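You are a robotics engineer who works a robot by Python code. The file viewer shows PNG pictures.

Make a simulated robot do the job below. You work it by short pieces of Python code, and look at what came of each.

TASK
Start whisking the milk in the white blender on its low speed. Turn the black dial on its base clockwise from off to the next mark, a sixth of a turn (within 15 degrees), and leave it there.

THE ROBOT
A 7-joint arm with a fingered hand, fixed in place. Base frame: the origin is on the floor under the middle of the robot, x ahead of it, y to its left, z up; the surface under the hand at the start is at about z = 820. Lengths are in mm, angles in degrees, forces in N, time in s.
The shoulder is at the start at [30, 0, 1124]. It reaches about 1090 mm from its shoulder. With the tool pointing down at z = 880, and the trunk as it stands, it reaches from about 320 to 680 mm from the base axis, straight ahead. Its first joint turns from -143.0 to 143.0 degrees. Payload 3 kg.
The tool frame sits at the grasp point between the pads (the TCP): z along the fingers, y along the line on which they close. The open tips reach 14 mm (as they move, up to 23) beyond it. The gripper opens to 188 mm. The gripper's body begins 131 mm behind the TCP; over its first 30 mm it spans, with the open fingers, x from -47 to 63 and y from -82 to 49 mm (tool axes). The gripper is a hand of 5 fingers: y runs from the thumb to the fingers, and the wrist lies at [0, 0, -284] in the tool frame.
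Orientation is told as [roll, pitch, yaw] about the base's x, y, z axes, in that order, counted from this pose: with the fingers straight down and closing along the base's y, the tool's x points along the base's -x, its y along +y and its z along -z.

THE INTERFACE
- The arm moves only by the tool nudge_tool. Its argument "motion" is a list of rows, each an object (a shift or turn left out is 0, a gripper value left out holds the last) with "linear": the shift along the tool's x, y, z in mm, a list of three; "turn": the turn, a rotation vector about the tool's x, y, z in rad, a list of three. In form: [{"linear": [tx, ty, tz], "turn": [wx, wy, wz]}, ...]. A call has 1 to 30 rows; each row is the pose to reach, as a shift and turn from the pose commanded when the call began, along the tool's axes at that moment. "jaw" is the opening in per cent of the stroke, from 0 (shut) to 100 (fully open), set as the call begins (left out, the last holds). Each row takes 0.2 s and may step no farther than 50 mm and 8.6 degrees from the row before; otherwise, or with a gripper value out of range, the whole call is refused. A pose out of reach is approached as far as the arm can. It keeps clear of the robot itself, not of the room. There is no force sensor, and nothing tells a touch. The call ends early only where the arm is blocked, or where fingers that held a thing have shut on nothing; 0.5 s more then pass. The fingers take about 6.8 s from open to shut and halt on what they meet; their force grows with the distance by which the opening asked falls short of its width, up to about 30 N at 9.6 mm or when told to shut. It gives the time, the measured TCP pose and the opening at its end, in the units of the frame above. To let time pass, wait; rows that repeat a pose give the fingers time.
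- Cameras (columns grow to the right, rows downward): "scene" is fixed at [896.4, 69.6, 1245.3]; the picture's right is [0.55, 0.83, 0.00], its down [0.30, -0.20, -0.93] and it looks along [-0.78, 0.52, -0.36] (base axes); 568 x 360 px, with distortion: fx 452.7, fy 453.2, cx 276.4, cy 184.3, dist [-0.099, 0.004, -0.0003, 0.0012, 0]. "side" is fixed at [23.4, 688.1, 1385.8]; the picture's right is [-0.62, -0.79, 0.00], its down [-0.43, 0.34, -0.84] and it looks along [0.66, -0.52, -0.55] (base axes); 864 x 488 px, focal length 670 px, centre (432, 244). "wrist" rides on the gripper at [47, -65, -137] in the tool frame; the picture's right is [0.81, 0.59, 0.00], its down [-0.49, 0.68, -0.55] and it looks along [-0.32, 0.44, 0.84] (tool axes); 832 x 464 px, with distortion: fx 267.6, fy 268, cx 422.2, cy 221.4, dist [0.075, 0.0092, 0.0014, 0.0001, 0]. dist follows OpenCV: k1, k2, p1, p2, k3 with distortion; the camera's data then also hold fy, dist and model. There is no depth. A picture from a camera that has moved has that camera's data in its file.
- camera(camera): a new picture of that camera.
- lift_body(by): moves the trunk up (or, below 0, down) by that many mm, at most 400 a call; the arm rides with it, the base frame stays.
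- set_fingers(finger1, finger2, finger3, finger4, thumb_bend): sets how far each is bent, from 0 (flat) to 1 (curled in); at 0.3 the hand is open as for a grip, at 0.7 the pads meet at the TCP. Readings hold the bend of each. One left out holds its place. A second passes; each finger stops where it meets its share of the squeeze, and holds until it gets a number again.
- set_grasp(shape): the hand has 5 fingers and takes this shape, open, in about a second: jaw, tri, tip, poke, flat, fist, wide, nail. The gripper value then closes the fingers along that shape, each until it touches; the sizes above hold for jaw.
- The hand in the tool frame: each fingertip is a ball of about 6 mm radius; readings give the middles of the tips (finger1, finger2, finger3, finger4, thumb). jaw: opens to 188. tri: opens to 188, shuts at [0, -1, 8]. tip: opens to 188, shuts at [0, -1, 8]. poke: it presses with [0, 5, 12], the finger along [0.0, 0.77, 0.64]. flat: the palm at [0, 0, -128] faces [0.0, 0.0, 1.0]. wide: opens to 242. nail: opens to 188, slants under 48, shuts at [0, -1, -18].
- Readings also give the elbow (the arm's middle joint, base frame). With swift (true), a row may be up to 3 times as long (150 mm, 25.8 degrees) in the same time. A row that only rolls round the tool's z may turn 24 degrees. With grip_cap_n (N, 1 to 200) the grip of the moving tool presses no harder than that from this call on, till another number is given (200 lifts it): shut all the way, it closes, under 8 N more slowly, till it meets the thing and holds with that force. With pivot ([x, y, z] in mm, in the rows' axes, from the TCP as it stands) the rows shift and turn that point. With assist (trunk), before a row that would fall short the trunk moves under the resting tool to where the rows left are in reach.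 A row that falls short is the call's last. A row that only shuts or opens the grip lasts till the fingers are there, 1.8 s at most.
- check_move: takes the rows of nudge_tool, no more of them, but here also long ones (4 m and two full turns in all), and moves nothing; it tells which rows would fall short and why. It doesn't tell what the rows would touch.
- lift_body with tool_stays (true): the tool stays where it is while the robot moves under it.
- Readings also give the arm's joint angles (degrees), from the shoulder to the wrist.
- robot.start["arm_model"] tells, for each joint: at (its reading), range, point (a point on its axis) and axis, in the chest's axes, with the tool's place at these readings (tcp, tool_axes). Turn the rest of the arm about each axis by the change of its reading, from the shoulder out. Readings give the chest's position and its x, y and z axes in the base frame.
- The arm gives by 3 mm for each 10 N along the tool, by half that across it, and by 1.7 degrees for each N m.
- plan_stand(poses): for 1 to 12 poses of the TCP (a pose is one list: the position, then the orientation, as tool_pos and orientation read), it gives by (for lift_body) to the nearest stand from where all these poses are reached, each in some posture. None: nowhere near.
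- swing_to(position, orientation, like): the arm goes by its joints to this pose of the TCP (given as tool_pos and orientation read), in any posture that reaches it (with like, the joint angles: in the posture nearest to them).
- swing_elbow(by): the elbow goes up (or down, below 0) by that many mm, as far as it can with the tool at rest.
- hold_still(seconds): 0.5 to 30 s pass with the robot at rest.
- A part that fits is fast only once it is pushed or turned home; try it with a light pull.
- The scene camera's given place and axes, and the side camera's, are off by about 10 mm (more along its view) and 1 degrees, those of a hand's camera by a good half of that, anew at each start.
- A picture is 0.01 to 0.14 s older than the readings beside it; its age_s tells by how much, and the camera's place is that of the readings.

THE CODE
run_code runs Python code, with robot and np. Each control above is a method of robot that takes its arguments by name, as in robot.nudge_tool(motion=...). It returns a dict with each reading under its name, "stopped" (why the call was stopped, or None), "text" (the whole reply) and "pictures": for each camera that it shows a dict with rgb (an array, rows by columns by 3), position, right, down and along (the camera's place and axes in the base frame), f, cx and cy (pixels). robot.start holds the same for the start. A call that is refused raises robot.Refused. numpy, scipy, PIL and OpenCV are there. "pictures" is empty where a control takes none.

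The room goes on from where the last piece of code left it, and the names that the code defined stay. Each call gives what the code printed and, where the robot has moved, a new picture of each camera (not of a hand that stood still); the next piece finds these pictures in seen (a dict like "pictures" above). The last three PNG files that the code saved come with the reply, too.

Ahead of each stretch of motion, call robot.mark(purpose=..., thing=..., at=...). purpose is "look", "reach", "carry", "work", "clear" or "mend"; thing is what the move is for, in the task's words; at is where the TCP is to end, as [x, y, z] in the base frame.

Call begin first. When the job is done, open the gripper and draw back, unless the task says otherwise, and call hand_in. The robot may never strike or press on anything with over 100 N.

Request:
begin()

```text
The code runs in /workdir/runs/start0.
time: 0.0
tool_pos: [403.8, 390.9, 1115.1]
orientation: [-0.1, 0.0, 0.0]
finger_gap: 187.9
shape: jaw
bend: [0.3, 0.3, 0.3, 0.3, 0.3]
fingertips: [[94.3, -30.5, 8.8], [59.8, 80.9, 8.3], [-58.9, 81.1, 8.3], [-94.6, -30.4, 8.7], [0.3, -99.5, 7.8]]
joint angles: [-37.0, 15.4, -6.7, 12.5, 9.3, 27.8, -44.4]
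elbow: [266.8, 253.1, 1502.5]
trunk travel left (down, up): [-233.0, 257.0]
chest position: [0.3, 0.2, 1209.4]
chest axes: [[1.0, 0.0004, 0.0], [-0.0004, 1.0, 0.0], [0.0, 0.0, 1.0]]
at 0 s; pictures: scene, wrist, side
```

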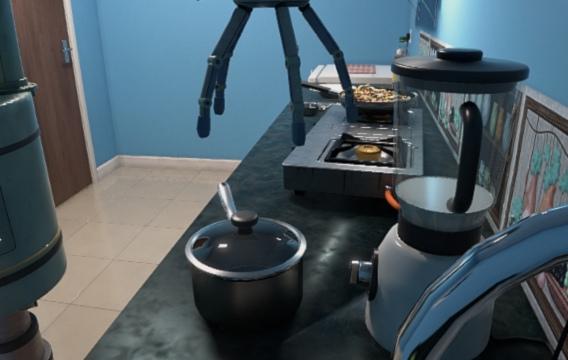

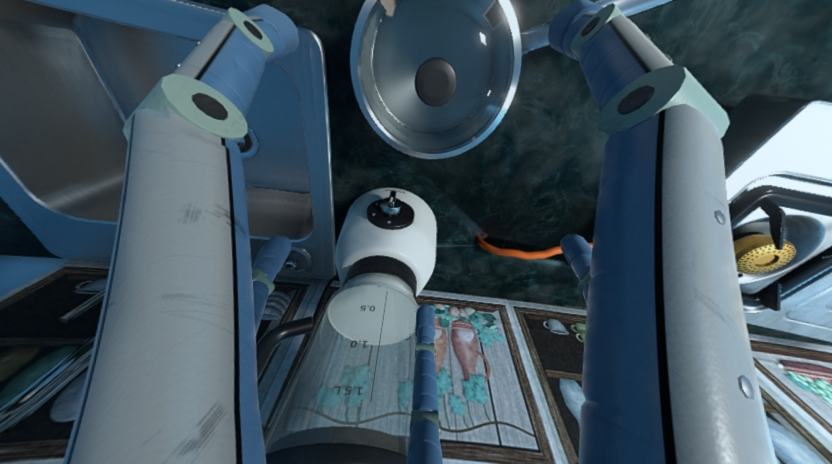

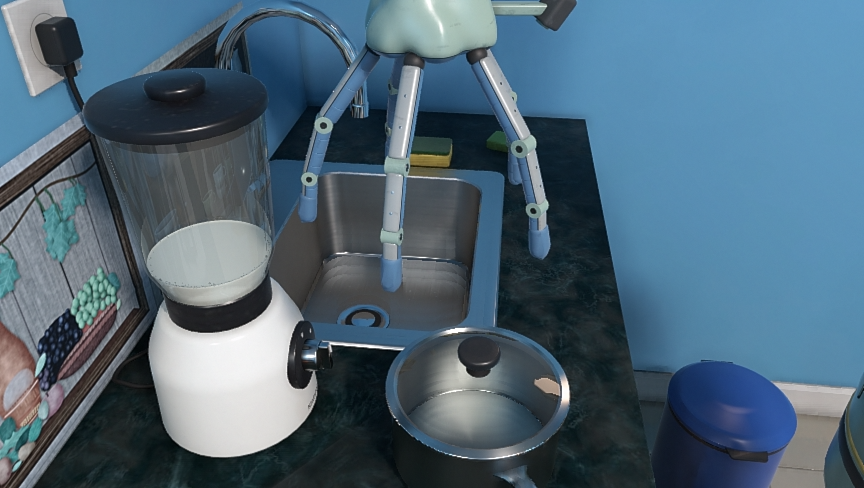

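```python
from PIL import Image
import cv2, json
S=robot.start
print(S.keys())
for k,p in S['pictures'].items():
    print(k,{a:(b if a!='rgb' else b.shape) for a,b in p.items()})
    Image.fromarray(p['rgb']).save(f'{k}0.png')
print(S['arm_model'])
def crop(p,box,sc,name):
    im=Image.fromarray(p['rgb'] if isinstance(p,dict) else p).crop(box)
    im=im.resize((im.width*sc,im.height*sc),Image.BICUBIC); im.save(name)
P0=S['pictures']
crop(P0['side'],(260,300,360,420),8,'a.png')
crop(P0['wrist'],(340,170,440,260),9,'b.png')
crop(P0['scene'],(330,230,410,320),10,'c.png')
```

```text
dict_keys(['stopped', 'text', 'time', 'tool_pos', 'orientation', 'finger_gap', 'shape', 'bend', 'fingertips', 'joint angles', 'elbow', 'trunk travel left (down, up)', 'chest position', 'chest axes', 'pictures', 'arm_model'])
scene {'position': array([ 896.4,   69.6, 1245.3]), 'right': array([0.5534, 0.8329, 0.    ]), 'down': array([ 0.3003, -0.1995, -0.9328]), 'along': array([-0.7769,  0.5162, -0.3605]), 'f': 452.7, 'cx': 276.4, 'cy': 184.3, 'fy': 453.2, 'dist': array([-0.099 ,  0.004 , -0.0003,  0.0012,  0.    ]), 'model': 'radial', 'age_s': 0.028, 'rgb': (360, 568, 3)}
wrist {'position': array([ 357.4,  328.5, 1250.2]), 'right': array([-8.101e-01,  5.863e-01,  1.000e-04]), 'down': array([0.4916, 0.6792, 0.5449]), 'along': array([ 0.3194,  0.4415, -0.8385]), 'f': 267.6, 'cx': 422.2, 'cy': 221.4, 'fy': 268.0, 'dist': array([0.075 , 0.0092, 0.0014, 0.0001, 0.    ]), 'model': 'radial', 'age_s': 0.047, 'rgb': (464, 832, 3)}
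side {'position': array([  23.4,  688.1, 1385.8]), 'right': array([-0.6192, -0.7853,  0.    ]), 'down': array([-0.4281,  0.3376, -0.8383]), 'along': array([ 0.6583, -0.519 , -0.5452]), 'f': 670.4, 'cx': 432.0, 'cy': 244.0, 'age_s': 0.046, 'rgb': (488, 864, 3)}
{'at': [-37.01, 15.37, -6.67, 12.45, 9.26, 27.79, -44.4], 'range': [[-141.0, 141.0], [-24.0, 37.0], [-36.0, 36.0], [-17.0, 37.0], [-164.0, 164.0], [-39.0, 39.0], [-172.0, 172.0]], 'point': [[30.0, 0.0, -85.0], [67.6, 28.3, 110.5], [132.9, 86.3, 194.3], [268.5, 253.0, 290.4], [310.6, 296.0, 283.4], [404.5, 391.9, 189.1], [404.5, 391.9, 129.1]], 'axis': [[0.0, 0.0, -1.0], [-1.8058, 2.3957, 0.0], [1.1074, 0.8347, -1.4411], [-2.8737, 2.7078, -0.6399], [0.6947, 0.71, -0.1152], [-2.1444, 2.098, -0.0006], [0.0002, -0.0001, -1.0]], 'slides': [False, False, False, False, False, False, False], 'tcp': [404.5, 391.9, -94.8], 'tool_axes': [[-1.0, -0.0004, -0.0002], [-0.0004, 1.0, -0.0001], [0.0002, -0.0001, -1.0]]}
at 0 s; pictures: a.png, b.png, c.png
```

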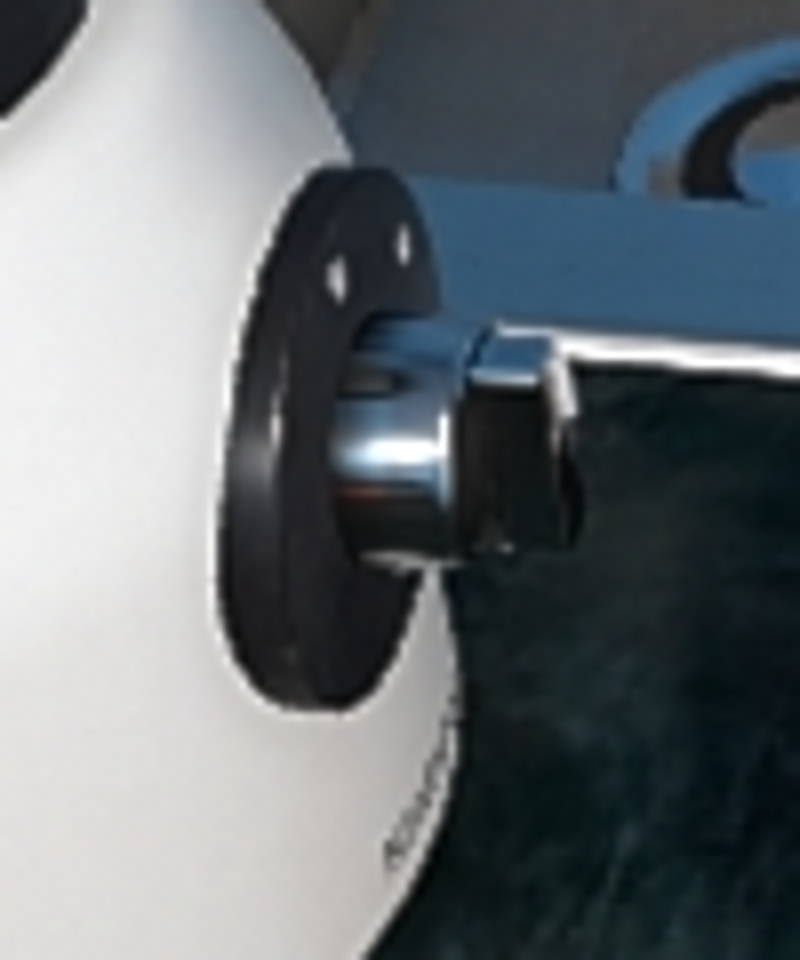

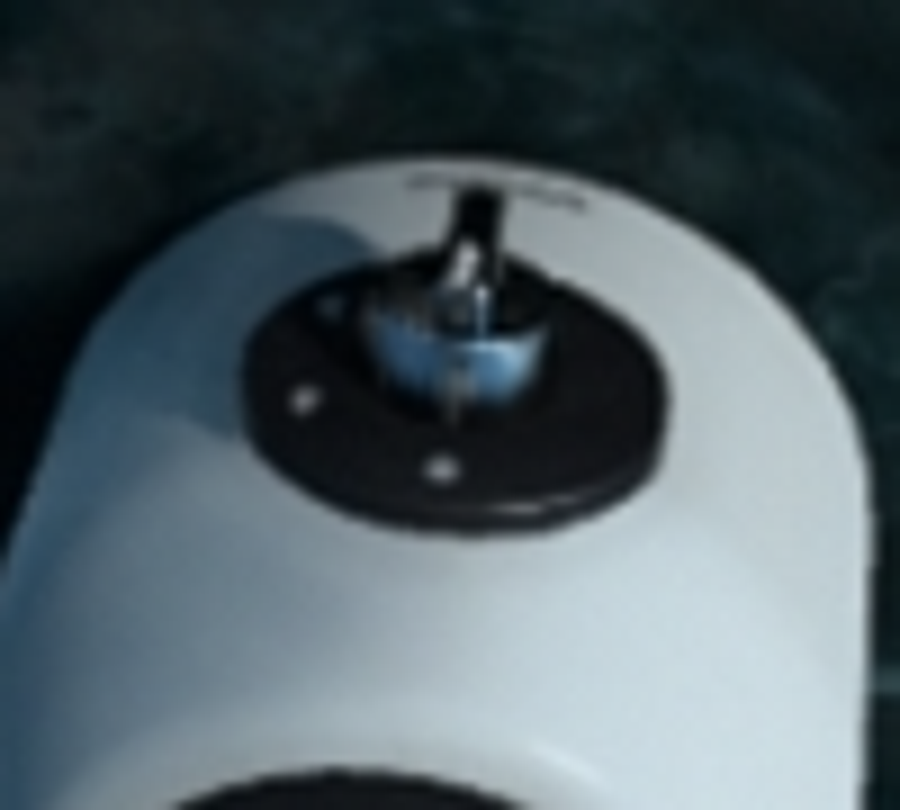

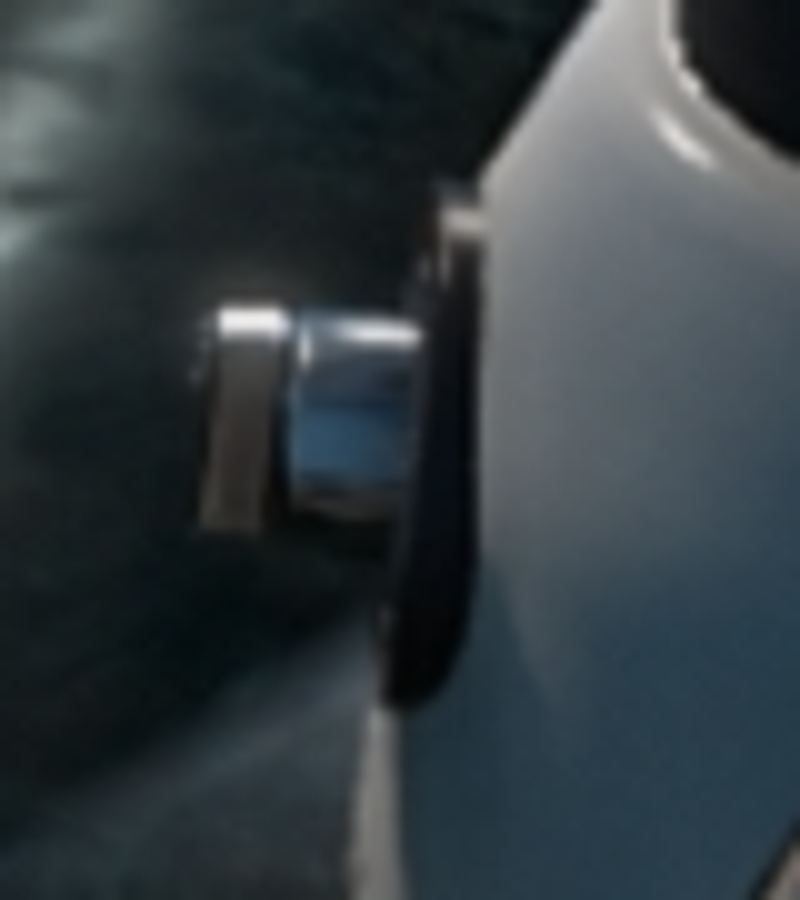

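```python
from scipy.spatial.transform import Rotation as Rot
from scipy.optimize import least_squares
def KD(p):
    K=np.array([[p['f'],0,p['cx']],[0,p.get('fy',p['f']),p['cy']],[0,0,1.]]); return K,np.array(p.get('dist',np.zeros(5)),float)
def Rc(p): return np.array([p['right'],p['down'],p['along']],float)
def ray(p,uv):
    K,D=KD(p); n=cv2.undistortPoints(np.array([[uv]],float),K,D)[0,0]
    d=Rc(p).T@np.array([n[0],n[1],1]); return np.array(p['position'],float),d/np.linalg.norm(d)
def proj(p,X):
    K,D=KD(p); X=np.atleast_2d(X).astype(float); c=(X-p['position'])@Rc(p).T
    return cv2.projectPoints(c,np.zeros(3),np.zeros(3),K,D)[0][:,0]
def tri(obs):
    A=np.zeros((3,3));b=np.zeros(3);rs=[ray(p,uv) for p,uv in obs]
    for o,d in rs:
        M=np.eye(3)-np.outer(d,d);A+=M;b+=M@o
    X=np.linalg.solve(A,b)
    return X.round(1),[round(float(np.linalg.norm(np.cross(X-o,d))),1) for o,d in rs]
def onz(p,uv,z):
    o,d=ray(p,uv); return o+d*(z-o[2])/d[2]
R0=np.diag([-1.,1,-1])
def Rtool(ori): return Rot.from_euler('xyz',ori,degrees=True).as_matrix()@R0
def ori_of(R): return Rot.from_matrix(R@R0.T).as_euler('xyz',degrees=True)
sc,wr,sd=P0['scene'],P0['wrist'],P0['side']
def A(u,v): return (260+u/8-.5,300+v/8-.5)
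def B(u,v): return (340+u/9-.5,170+v/9-.5)
def C(u,v): return (330+u/10-.5,230+v/10-.5)
print('off mark',tri([(sd,A(337,278)),(wr,B(441,468))]))
print('low mark',tri([(sd,A(403,243)),(wr,B(304,400))]))
print('bar top front',tri([(sd,A(555,352)),(wr,B(460,280)),(sc,C(217,312))]))
print('bar bot front',tri([(sd,A(578,535)),(wr,B(480,188)),(sc,C(200,528))]))
print('potknob',tri([(sd,(479,352)),(wr,(435,82)),(sc,(244.5,217))]))
print('blender lid knob',tri([(sd,(174,82)),(sc,(459,52))]))
tips=np.array(S['fingertips'])@Rtool(S['orientation']).T+S['tool_pos']
print(tips)
for k,p in P0.items():
    im=cv2.resize(p['rgb'],None,fx=2,fy=2,interpolation=cv2.INTER_CUBIC)
    for i,q in enumerate(proj(p,tips)):
        cv2.circle(im,(int(q[0]*2+1),int(q[1]*2+1)),4,(255,0,0),1); cv2.putText(im,str(i+1),(int(q[0]*2+6),int(q[1]*2)),0,.5,(255,255,0))
    Image.fromarray(im).save(f't_{k}.png')
```

```text
off mark (array([517.1, 467.8, 934.2]), [0.9, 0.9])
low mark (array([533.1, 450.8, 920.6]), [0.7, 0.7])
bar top front (array([500.6, 449.9, 922.8]), [2.4, 3.5, 5.3])
bar bot front (array([501.3, 449.5, 889.3]), [2.8, 3.2, 4.8])
potknob (array([366. , 362.5, 959.6]), [0.5, 2.3, 2.6])
blender lid knob (array([ 577.4,  525.1, 1200.7]), [4.8, 4.8])
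[[ 309.5         360.38468756 1106.35324592]
 [ 344.          471.78539056 1106.65881558]
 [ 462.7         471.98539025 1106.65846651]
 [ 498.4         360.48486195 1106.45307123]
 [ 403.5         291.38653799 1107.47367205]]
at 0 s; pictures: t_scene.png, t_wrist.png, t_side.png
```

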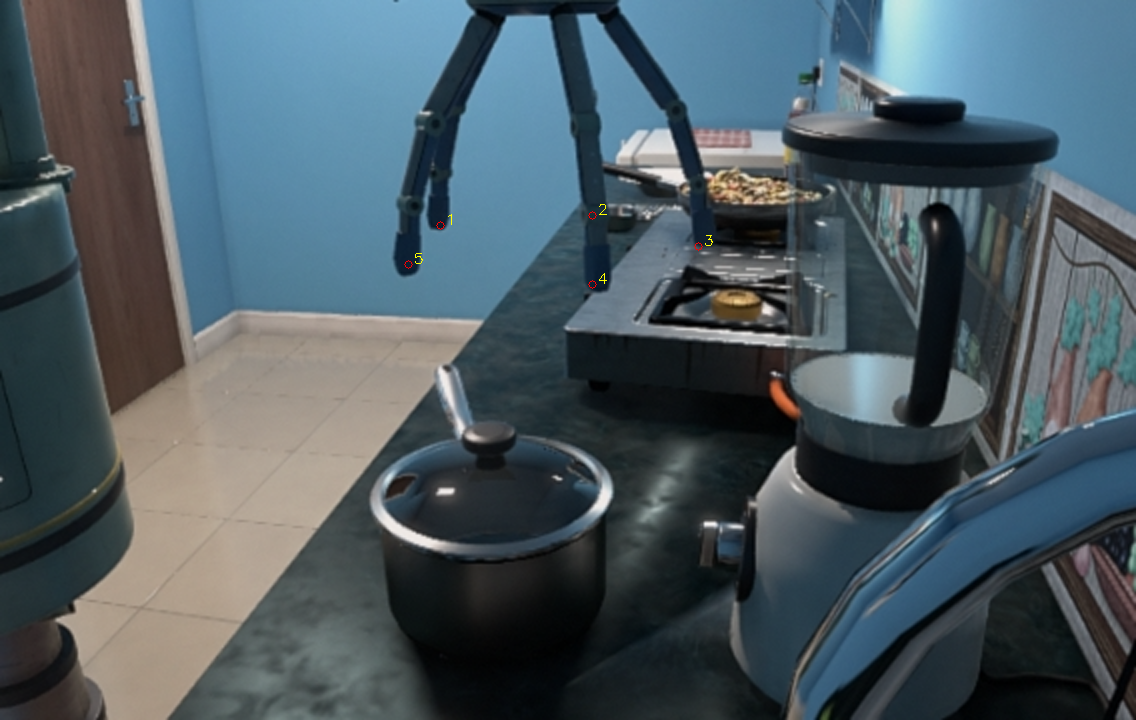

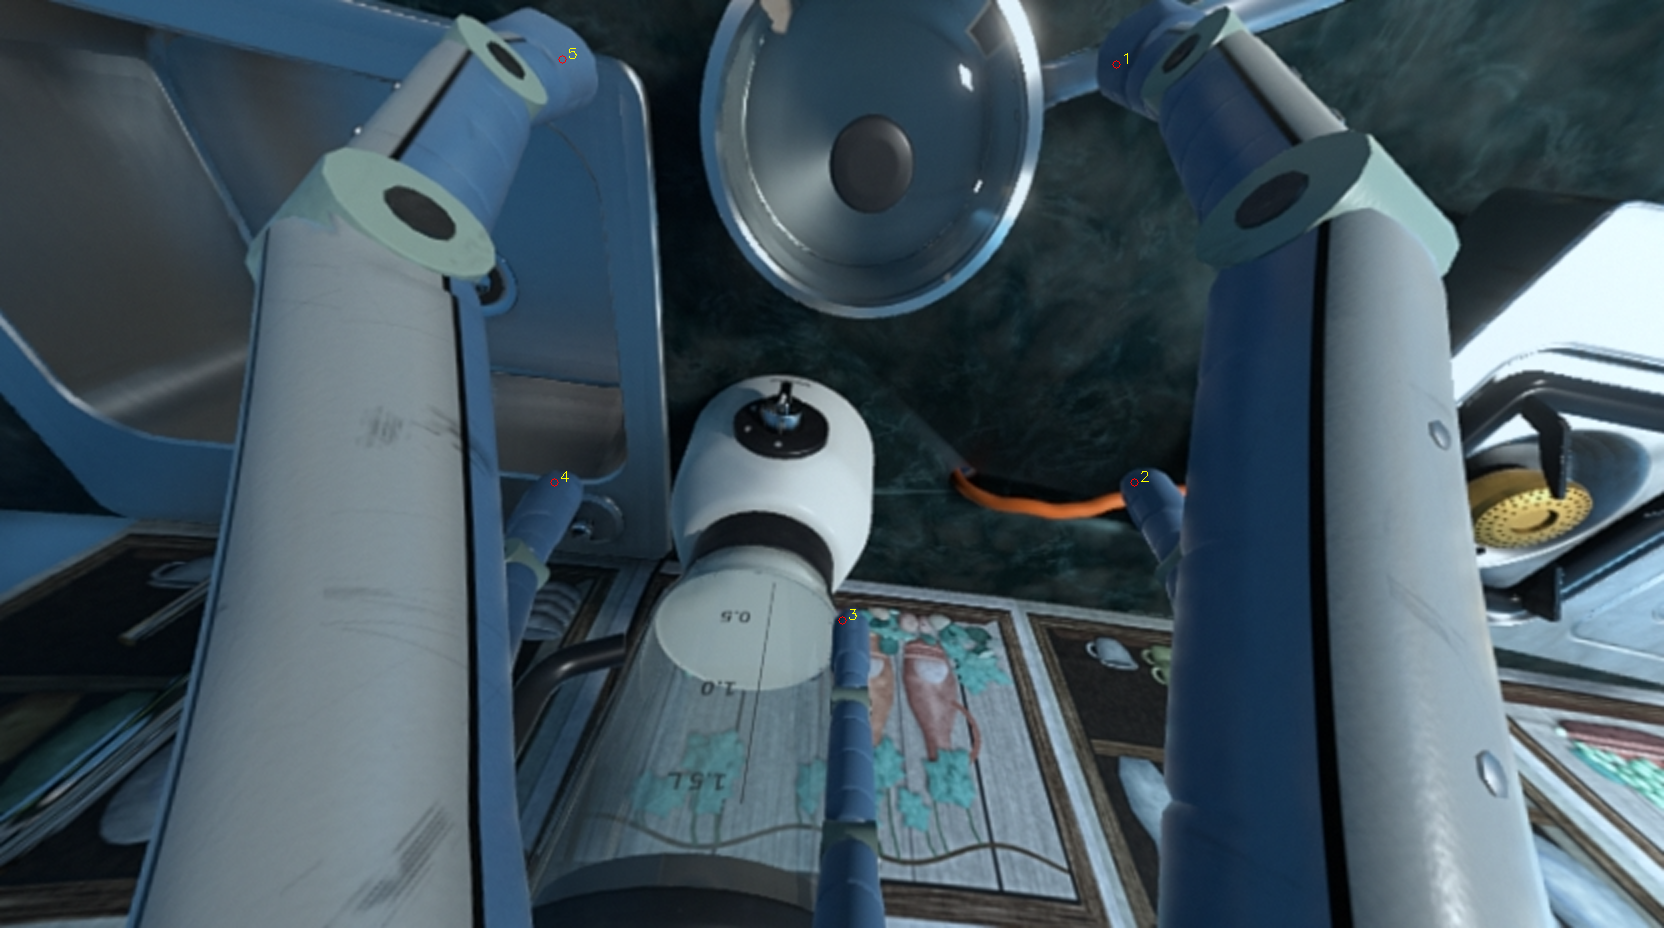

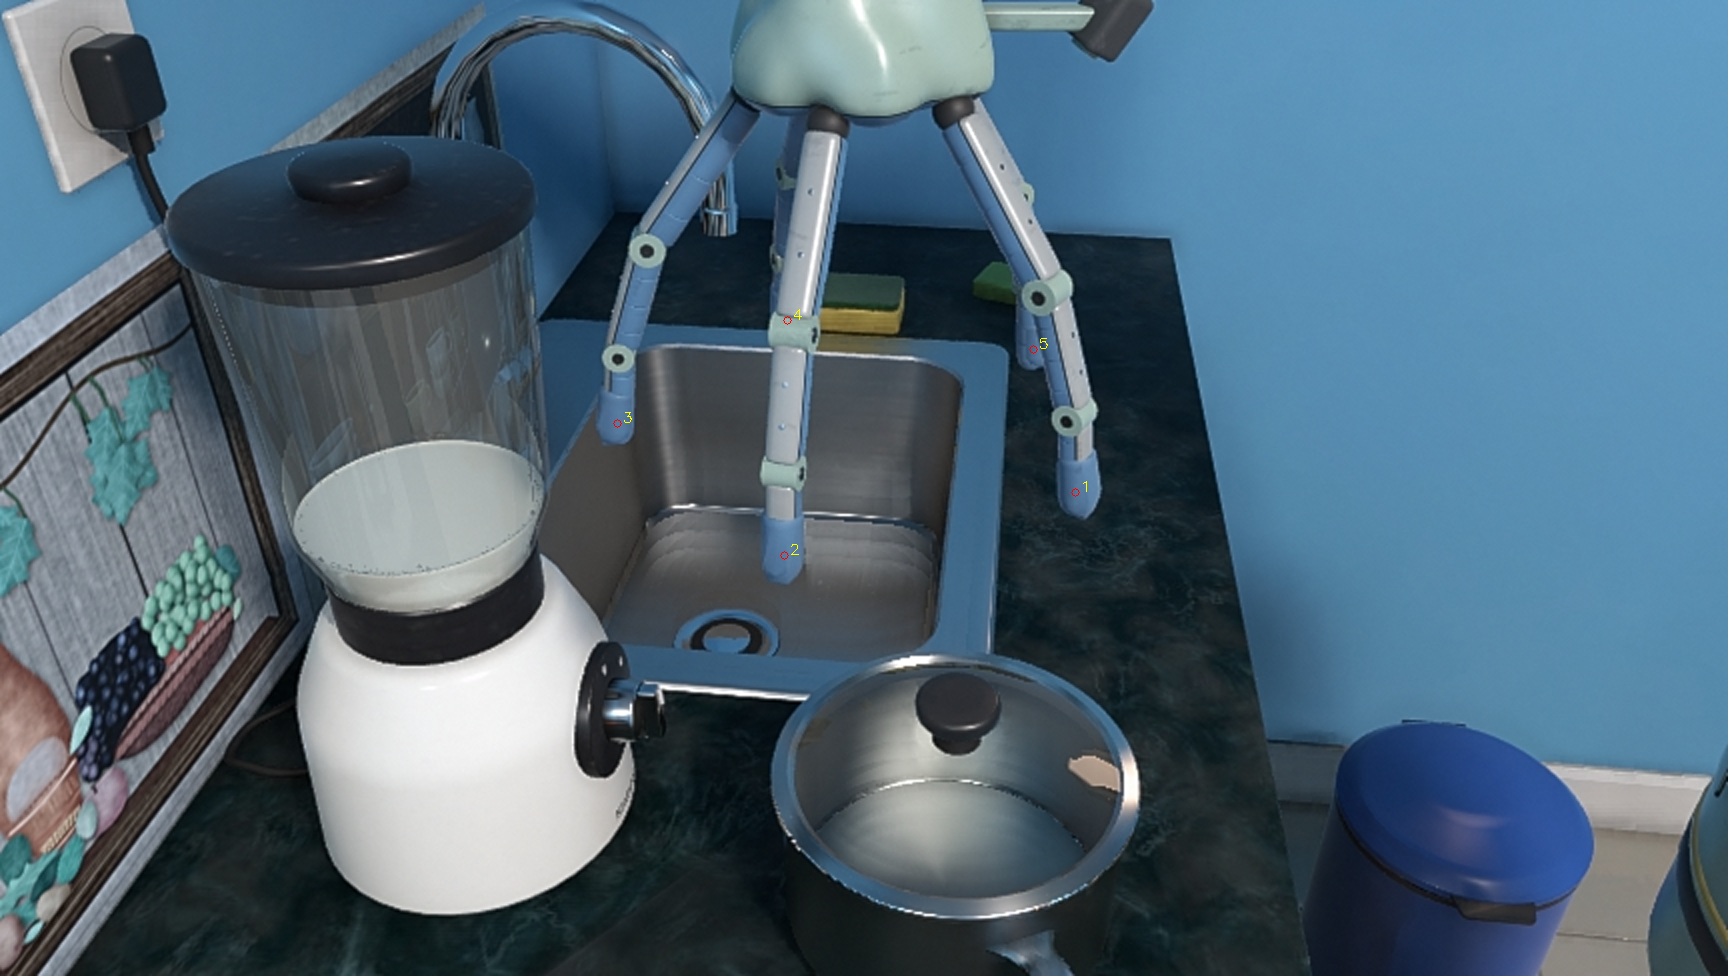

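```python
def avg(cam,n=6):
    ps=[robot.camera(camera=cam)['pictures'][cam] for _ in range(n)]
    p=dict(ps[-1]); p['rgb']=np.mean([q['rgb'].astype(float) for q in ps],0).round().astype(np.uint8); 
    print(cam,np.std([q['rgb'].astype(float) for q in ps],0).mean())
    return p
sc,wr,sd=avg('scene'),avg('wrist'),avg('side')
def gcrop(p,box,s,name,g=0.6,pts=None,lines=None):
    rgb=p['rgb'][box[1]:box[3],box[0]:box[2]]
    im=cv2.resize((255*(rgb/255.)**g).astype(np.uint8),None,fx=s,fy=s,interpolation=cv2.INTER_CUBIC)
    f=lambda q:((np.array(q)-box[:2]+.5)*s)
    if lines is not None:
        for L in lines: cv2.polylines(im,[(f(proj(p,L))*16).round().astype(np.int32)],False,(255,60,0),1,cv2.LINE_AA,4)
    if pts is not None:
        for q in f(proj(p,pts)): cv2.circle(im,(int(q[0]),int(q[1])),3,(0,255,0),1)
    Image.fromarray(im).save(name)
gcrop(sd,(260,300,360,420),8,'a.png')
gcrop(wr,(340,170,440,260),9,'b.png')
gcrop(sc,(330,230,410,320),10,'c.png')
```

```text
scene 0.663314121593964
wrist 5.089429313932994
side 0.6627799482803282
at 0 s; pictures: a.png, b.png, c.png
```

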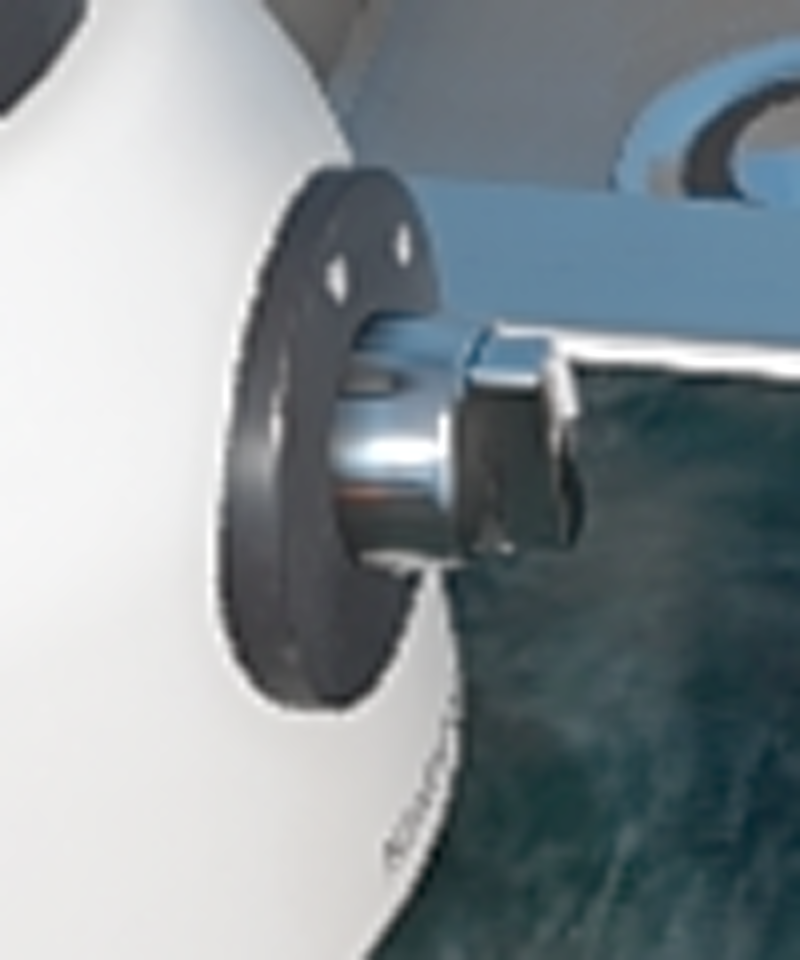

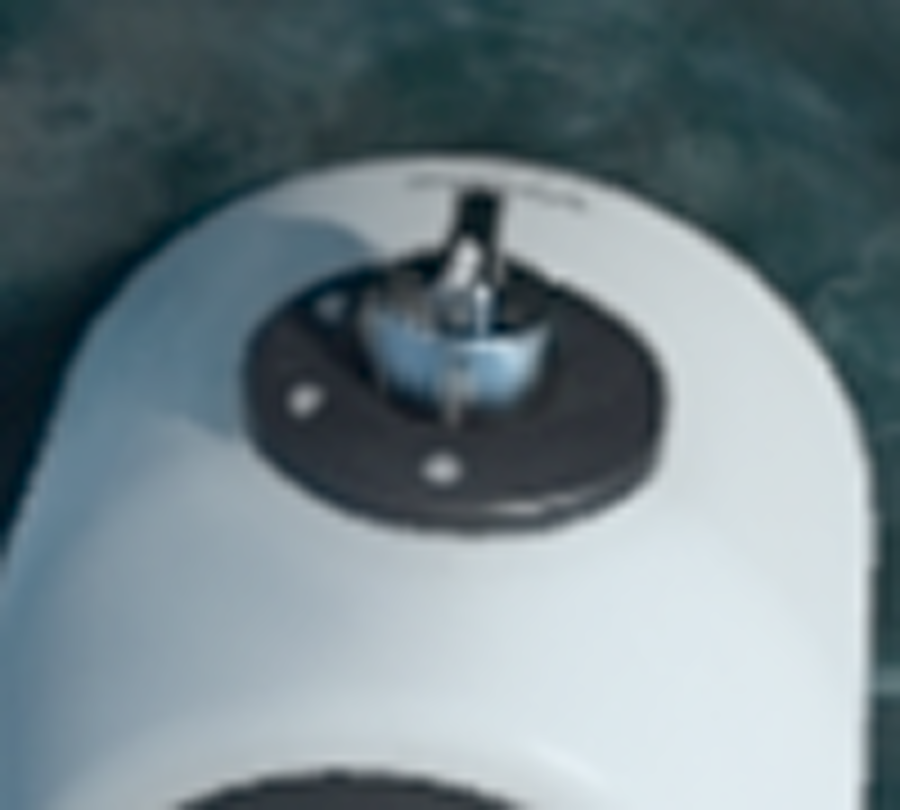

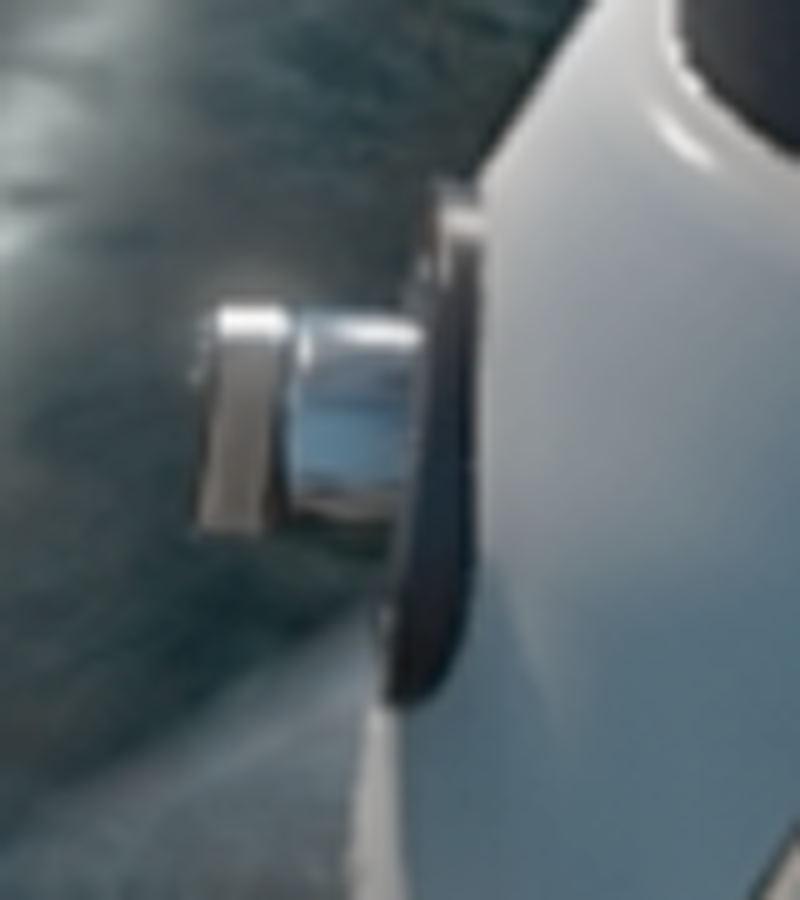

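```python
gcrop(sd,(285,30,565,300),4,'a.png',g=.8,pts=tips)
gcrop(sc,(185,0,375,155),6,'b.png',g=.6,pts=tips)
gcrop(wr,(220,0,620,360),3,'c.png',g=.6,pts=tips)
```

```text
at 0 s; pictures: a.png, b.png, c.png
```

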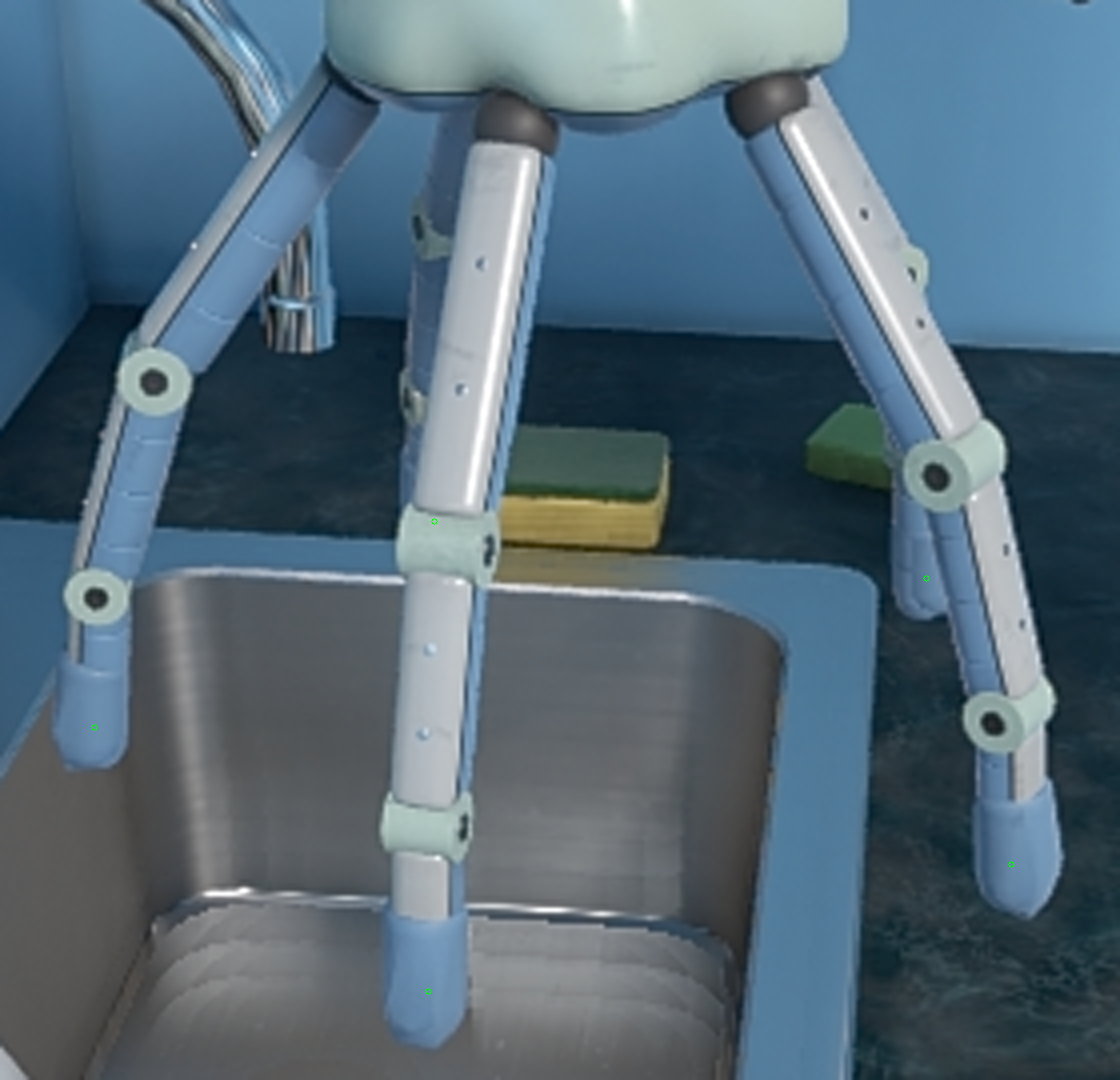

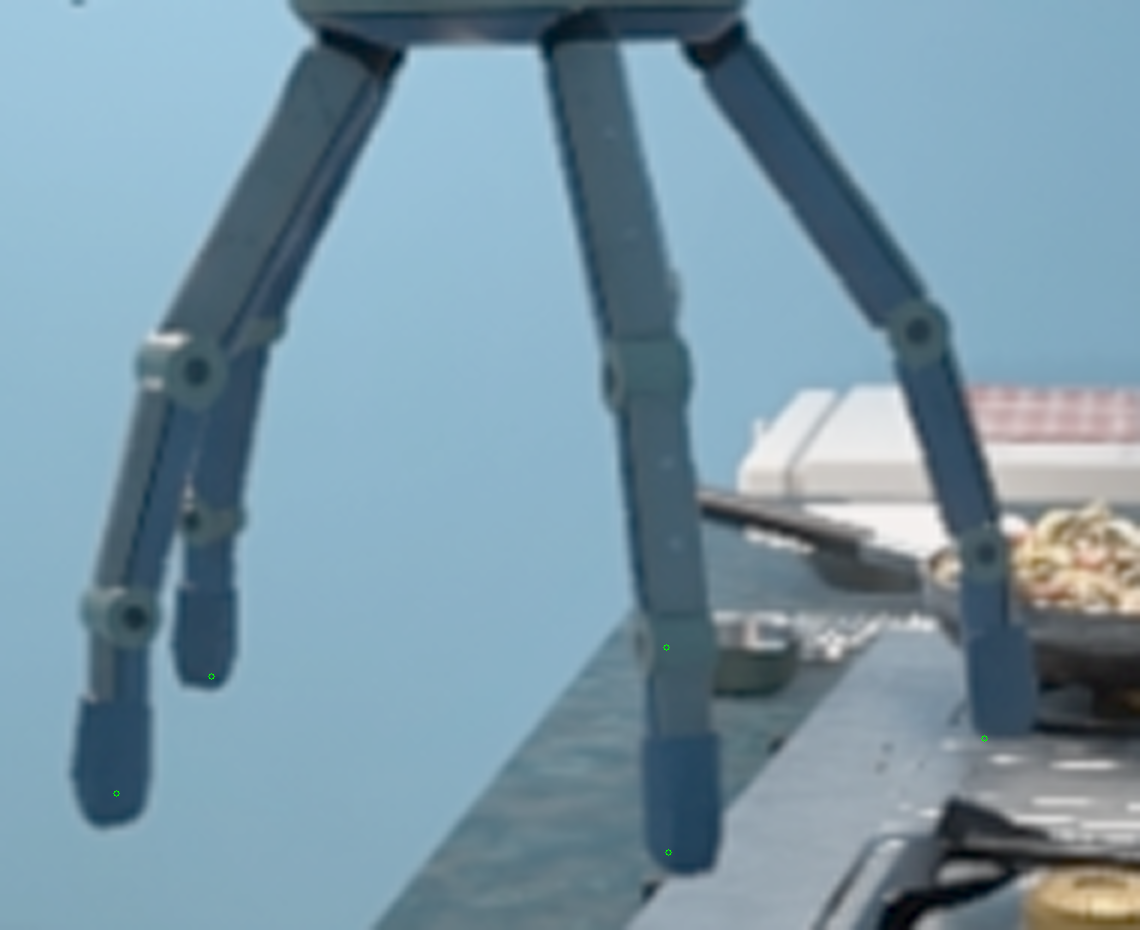

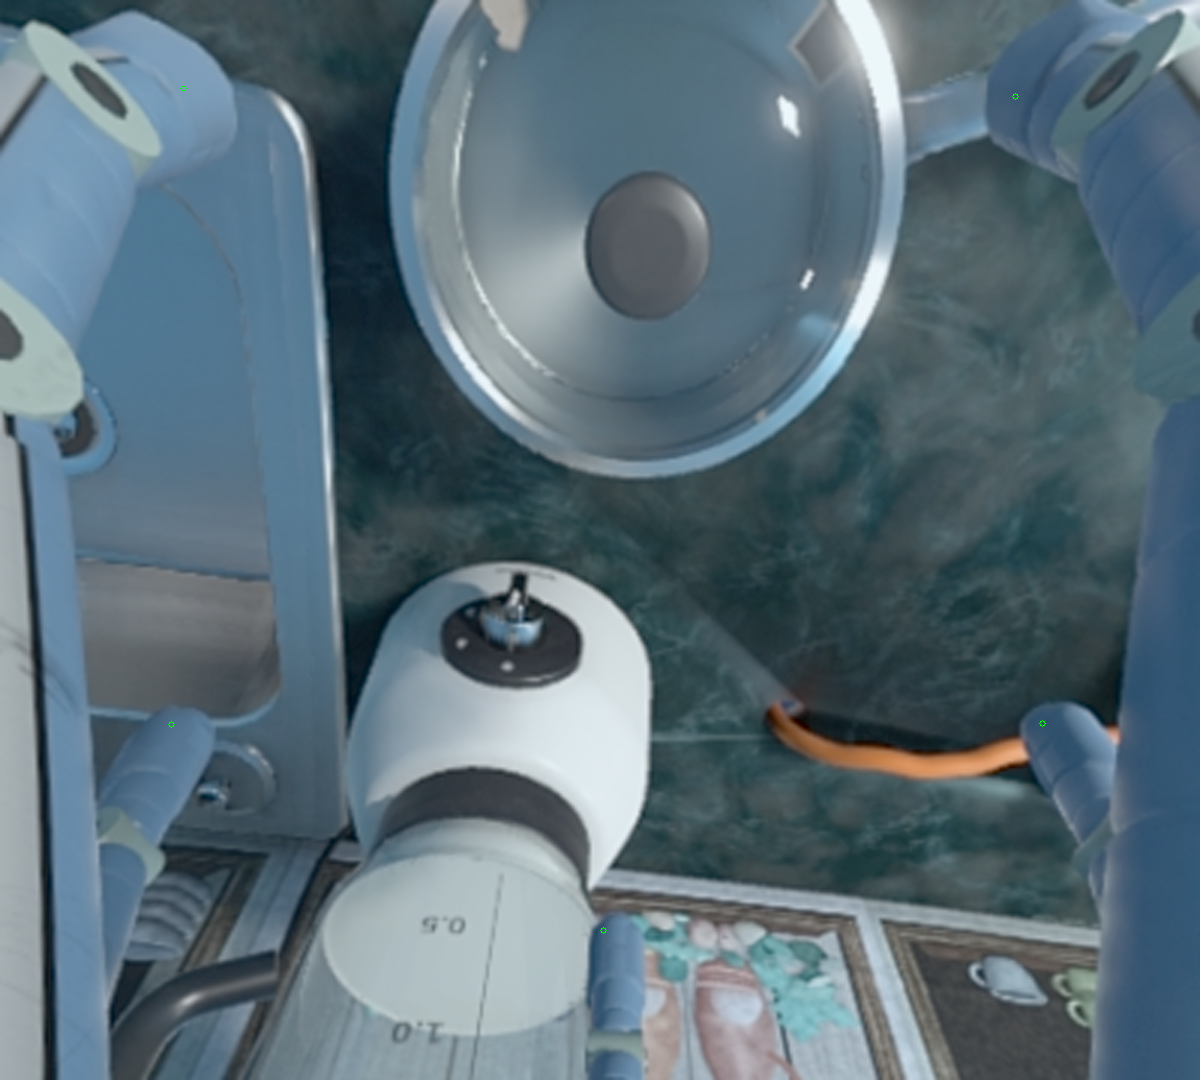

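```python
def px(box,s): return lambda u,v:np.array((box[0]+u/s-.5,box[1]+v/s-.5))
Fs=px((285,30),4);Fc=px((185,0),6);Fw=px((220,0),3);H2=px((0,0),2)
az={1:-18,2:54,3:126,4:198,5:270}
def adj(p,d):
    q=dict(p);R=Rc(p); q['position']=np.array(p['position'])+R.T@d[:3]
    R2=Rot.from_rotvec(np.radians(d[3:6])).as_matrix()@R
    q['right'],q['down'],q['along']=R2; return q
T0=np.array(S['tool_pos']);Rt0=Rtool(S['orientation'])
def jpt(f,r,z,h,cam,T=T0,Rt=Rt0):
    a=np.radians(az[f]);e=np.array([np.cos(a),np.sin(a),0]);t=np.array([-np.sin(a),np.cos(a),0])
    c=T+Rt@(r*e+[0,0,z]);t=Rt@t
    return c+t*h*np.sign(t@(cam['position']-c))
Jobs=[('sd',3,0,Fs(153,383)),('sd',3,1,Fs(96,597)),('sd',1,0,Fs(936,477)),('sd',1,1,Fs(992,722)),('sd',2,0,Fs(488,549)),('sd',2,1,Fs(463,826)),
('sc',5,0,Fc(197,371)),('sc',5,1,Fc(134,617)),('sc',3,0,Fc(918,329)),('sc',3,1,Fc(986,553)),('sc',1,1,Fc(190,521)),
('wr',5,0,H2(420,212)),('wr',5,1,Fw(98,89)),('wr',1,0,H2(1271,199)),('wr',1,1,Fw(1111,80))]
Tobs=[('sd',3,Fs(90,737)),('sd',2,Fs(425,1009)),('sd',1,Fs(1018,878)),('sd',5,Fs(922,590)),('sc',5,Fc(110,792)),('sc',1,Fc(205,660)),('sc',4,Fc(682,838)),('sc',3,Fc(1002,706)),('wr',4,Fw(180,738)),('wr',2,Fw(1055,733)),('wr',3,Fw(617,937))]
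rim={'wr':[Fw(*q) for q in [(430,3),(398,100),(389,190),(410,310),(480,415),(560,465),(640,477),(740,455),(830,380),(890,270),(905,170),(893,60)]],
'sd':[H2(*q) for q in [(772,780),(800,705),(870,663),(940,653),(1020,665),(1100,715),(1139,795),(1110,868),(1040,908),(960,918),(870,895),(800,845)]],
'sc':[H2(*q) for q in [(370,497),(395,460),(440,441),(560,442),(600,465),(614,492),(590,535),(540,555),(480,562),(420,548),(385,527)]]}
plate={'wr':[B(*q) for q in [(243,375),(270,315),(330,275),(560,285),(630,325),(666,385)]],
'sd':[A(*q) for q in [(385,170),(420,215),(438,290),(420,600),(390,675),(345,710),(283,560),(290,400),(325,250)]],
'sc':[C(*q) for q in [(435,195),(410,295),(388,560),(380,680)]]}
bar_back={'sd':[A(*q) for q in [(380,318),(345,365),(330,450),(338,520),(362,560)]],'wr':[B(*q) for q in [(385,375),(425,402),(490,407),(530,385)]],'sc':[C(*q) for q in [(420,325),(417,420),(405,505)]]}
bar_front={'sd':[A(*q) for q in [(500,323),(465,370),(450,450),(452,520),(470,563)]],'wr':[B(*q) for q in [(362,305),(390,322),(425,337),(510,338),(550,315)]],'sc':[C(*q) for q in [(298,312),(288,420),(287,500)]]}
def dframe(yaw):
    y=np.radians(yaw); a=-np.array([np.cos(y),np.sin(y),0]); r=np.array([np.sin(y),-np.cos(y),0]); return a,np.array([0,0,1.]),r
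def dpt(D,a_,rad,ang):
    a,u,r=dframe(D[3]);ang=np.radians(np.atleast_1d(ang))[:,None]
    return D[:3]+a*a_+rad*(np.cos(ang)*u+np.sin(ang)*r)
AN=np.arange(0,361,3)
def cdist(cam,curve,pts):
    c=proj(cam,curve);out=[]
    a=c[:-1];d=c[1:]-a
    for q in pts:
        t=np.clip(((q-a)*d).sum(1)/(d*d).sum(1),0,1);e=np.linalg.norm(a+d*t[:,None]-q,axis=1);i=e.argmin()
        out.append(e[i]*np.sign(d[i,0]*(q-a[i])[1]-d[i,1]*(q-a[i])[0]))
    return np.array(out)
def circ(c,R): t=np.radians(AN); return np.c_[c[0]+R*np.cos(t),c[1]+R*np.sin(t),c[2]+0*t]
def unpack(x):
    return dict(sd=adj(sd,x[0:6]),sc=adj(sc,x[6:12]),wr=adj(wr,x[12:18])),x[18:24].reshape(2,3),x[24:28],x[28:34],x[34:39],x[39:42]
def res0(x):
    cams,J,D,(Rm,Rp,Rb,Lb,Lf,Hb),Pt,BK=unpack(x)
    r=[x[0:3]/[8,8,12],x[3:6]/.7,x[6:9]/[8,8,12],x[9:12]/.7,x[12:15]/4,x[15:18]/.5]
    for c,f,j,uv in Jobs: r.append((proj(cams[c],jpt(f,*J[j],cams[c]))[0]-uv)/(2.0 if c=='wr' else .6))
    for c,f,uv in Tobs: r.append((proj(cams[c],tips[f-1])[0]-uv)/1.5)
    for c in rim: r.append(cdist(cams[c],circ(Pt[:3],Pt[3]),rim[c])/1.)
    for c,uv in [('sd',H2(958,705)),('wr',Fw(648,245)),('sc',H2(489,436))]: r.append((proj(cams[c],[Pt[0],Pt[1],Pt[4]])[0]-uv)/.7)
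    for c,uv in [('sd',H2(349,171)),('sc',H2(919,108))]: r.append((proj(cams[c],BK)[0]-uv)/1.)
    a,u,rr=dframe(D[3]); r.append([(BK-D[:3])@rr/1.5])
    for c,an,uv in [('sd',0,A(337,278)),('sd',60,A(403,243)),('wr',0,B(441,468)),('wr',60,B(304,400)),('wr',120,B(330,306))]: r.append((proj(cams[c],dpt(D,.3,Rm,an))[0]-uv)/.3)
    for c in plate: r.append(cdist(cams[c],dpt(D,0,Rp,AN),np.array(plate[c]))/.7)
    for c in bar_back: r.append(cdist(cams[c],dpt(D,1,Rb,AN),np.array(bar_back[c]))/.9)
    for c in bar_front: r.append(cdist(cams[c],dpt(D,Lb,Rb,AN),np.array(bar_front[c]))/.9)
    for c,an,uv in [('sd',0,A(550,362)),('sc',0,C(217,312)),('sc',180,C(200,525)),('wr',180,B(480,188)),('sd',180,A(578,525))]: r.append((proj(cams[c],dpt(D,Lf,Hb,an))[0]-uv)/1.)
    return np.concatenate(r)
x0=np.r_[np.zeros(18),80,-65,8,97,-22,7,517,468,907,43,27,37,15,18,28,15,366,362,925,90,958,577,525,1198]
sol=least_squares(res0,x0,loss='soft_l1');X=sol.x
np.set_printoptions(suppress=True,precision=2,linewidth=160)
sdv=np.sqrt(np.diag(np.linalg.inv(sol.jac.T@sol.jac)))
print(X[:18].reshape(3,6));cams,J,D,G,Pt,BK=unpack(X);print(J,D,G,Pt,BK,sep='\n');print(sdv[24:34],np.sqrt((sol.fun**2).mean()))
def dial_lines(D,G,ang=0,th=3.6):
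    Rm,Rp,Rb,Lb,Lf,Hb=G;a,u,r=dframe(D[3]);t=np.radians(ang);e=np.cos(t)*u+np.sin(t)*r;w=-np.sin(t)*u+np.cos(t)*r
    L=[dpt(D,0,Rp,AN),dpt(D,1,Rb,AN),dpt(D,Lb,Rb,AN)]
    for l in (Lb,Lf): L.append(np.array([D[:3]+a*l+e*Hb*i+w*th*j for i,j in [(1,1),(1,-1),(-1,-1),(-1,1),(1,1)]]))
    return L
L=dial_lines(D,G);M=dpt(D,0,G[0],[0,60,120])
gcrop(cams['sd'],(260,300,360,420),8,'a.png',lines=L,pts=M)
gcrop(cams['wr'],(340,170,440,260),9,'b.png',lines=L,pts=M)
gcrop(cams['sc'],(330,230,410,320),10,'c.png',lines=L,pts=M)
```

```text
[[-1.33 -2.4   0.88  0.   -0.17  0.17]
 [-3.   -5.41 13.69  0.68  0.01 -1.28]
 [ 0.34 -4.29  2.24  0.75  0.78 -0.27]]
[[ 80.   -72.32   7.15]
 [ 95.23 -27.14   6.54]]
[520.23 464.79 906.44  45.4 ]
[27.39 35.46 15.49 15.79 26.86 16.  ]
[367.96 359.81 917.79  89.32 960.03]
[ 577.14  522.46 1194.59]
[1.13 0.99 1.64 0.51 0.45 0.48 0.53 0.5  0.7  0.97] 0.9759130396432996
at 0 s; pictures: a.png, b.png, c.png
```

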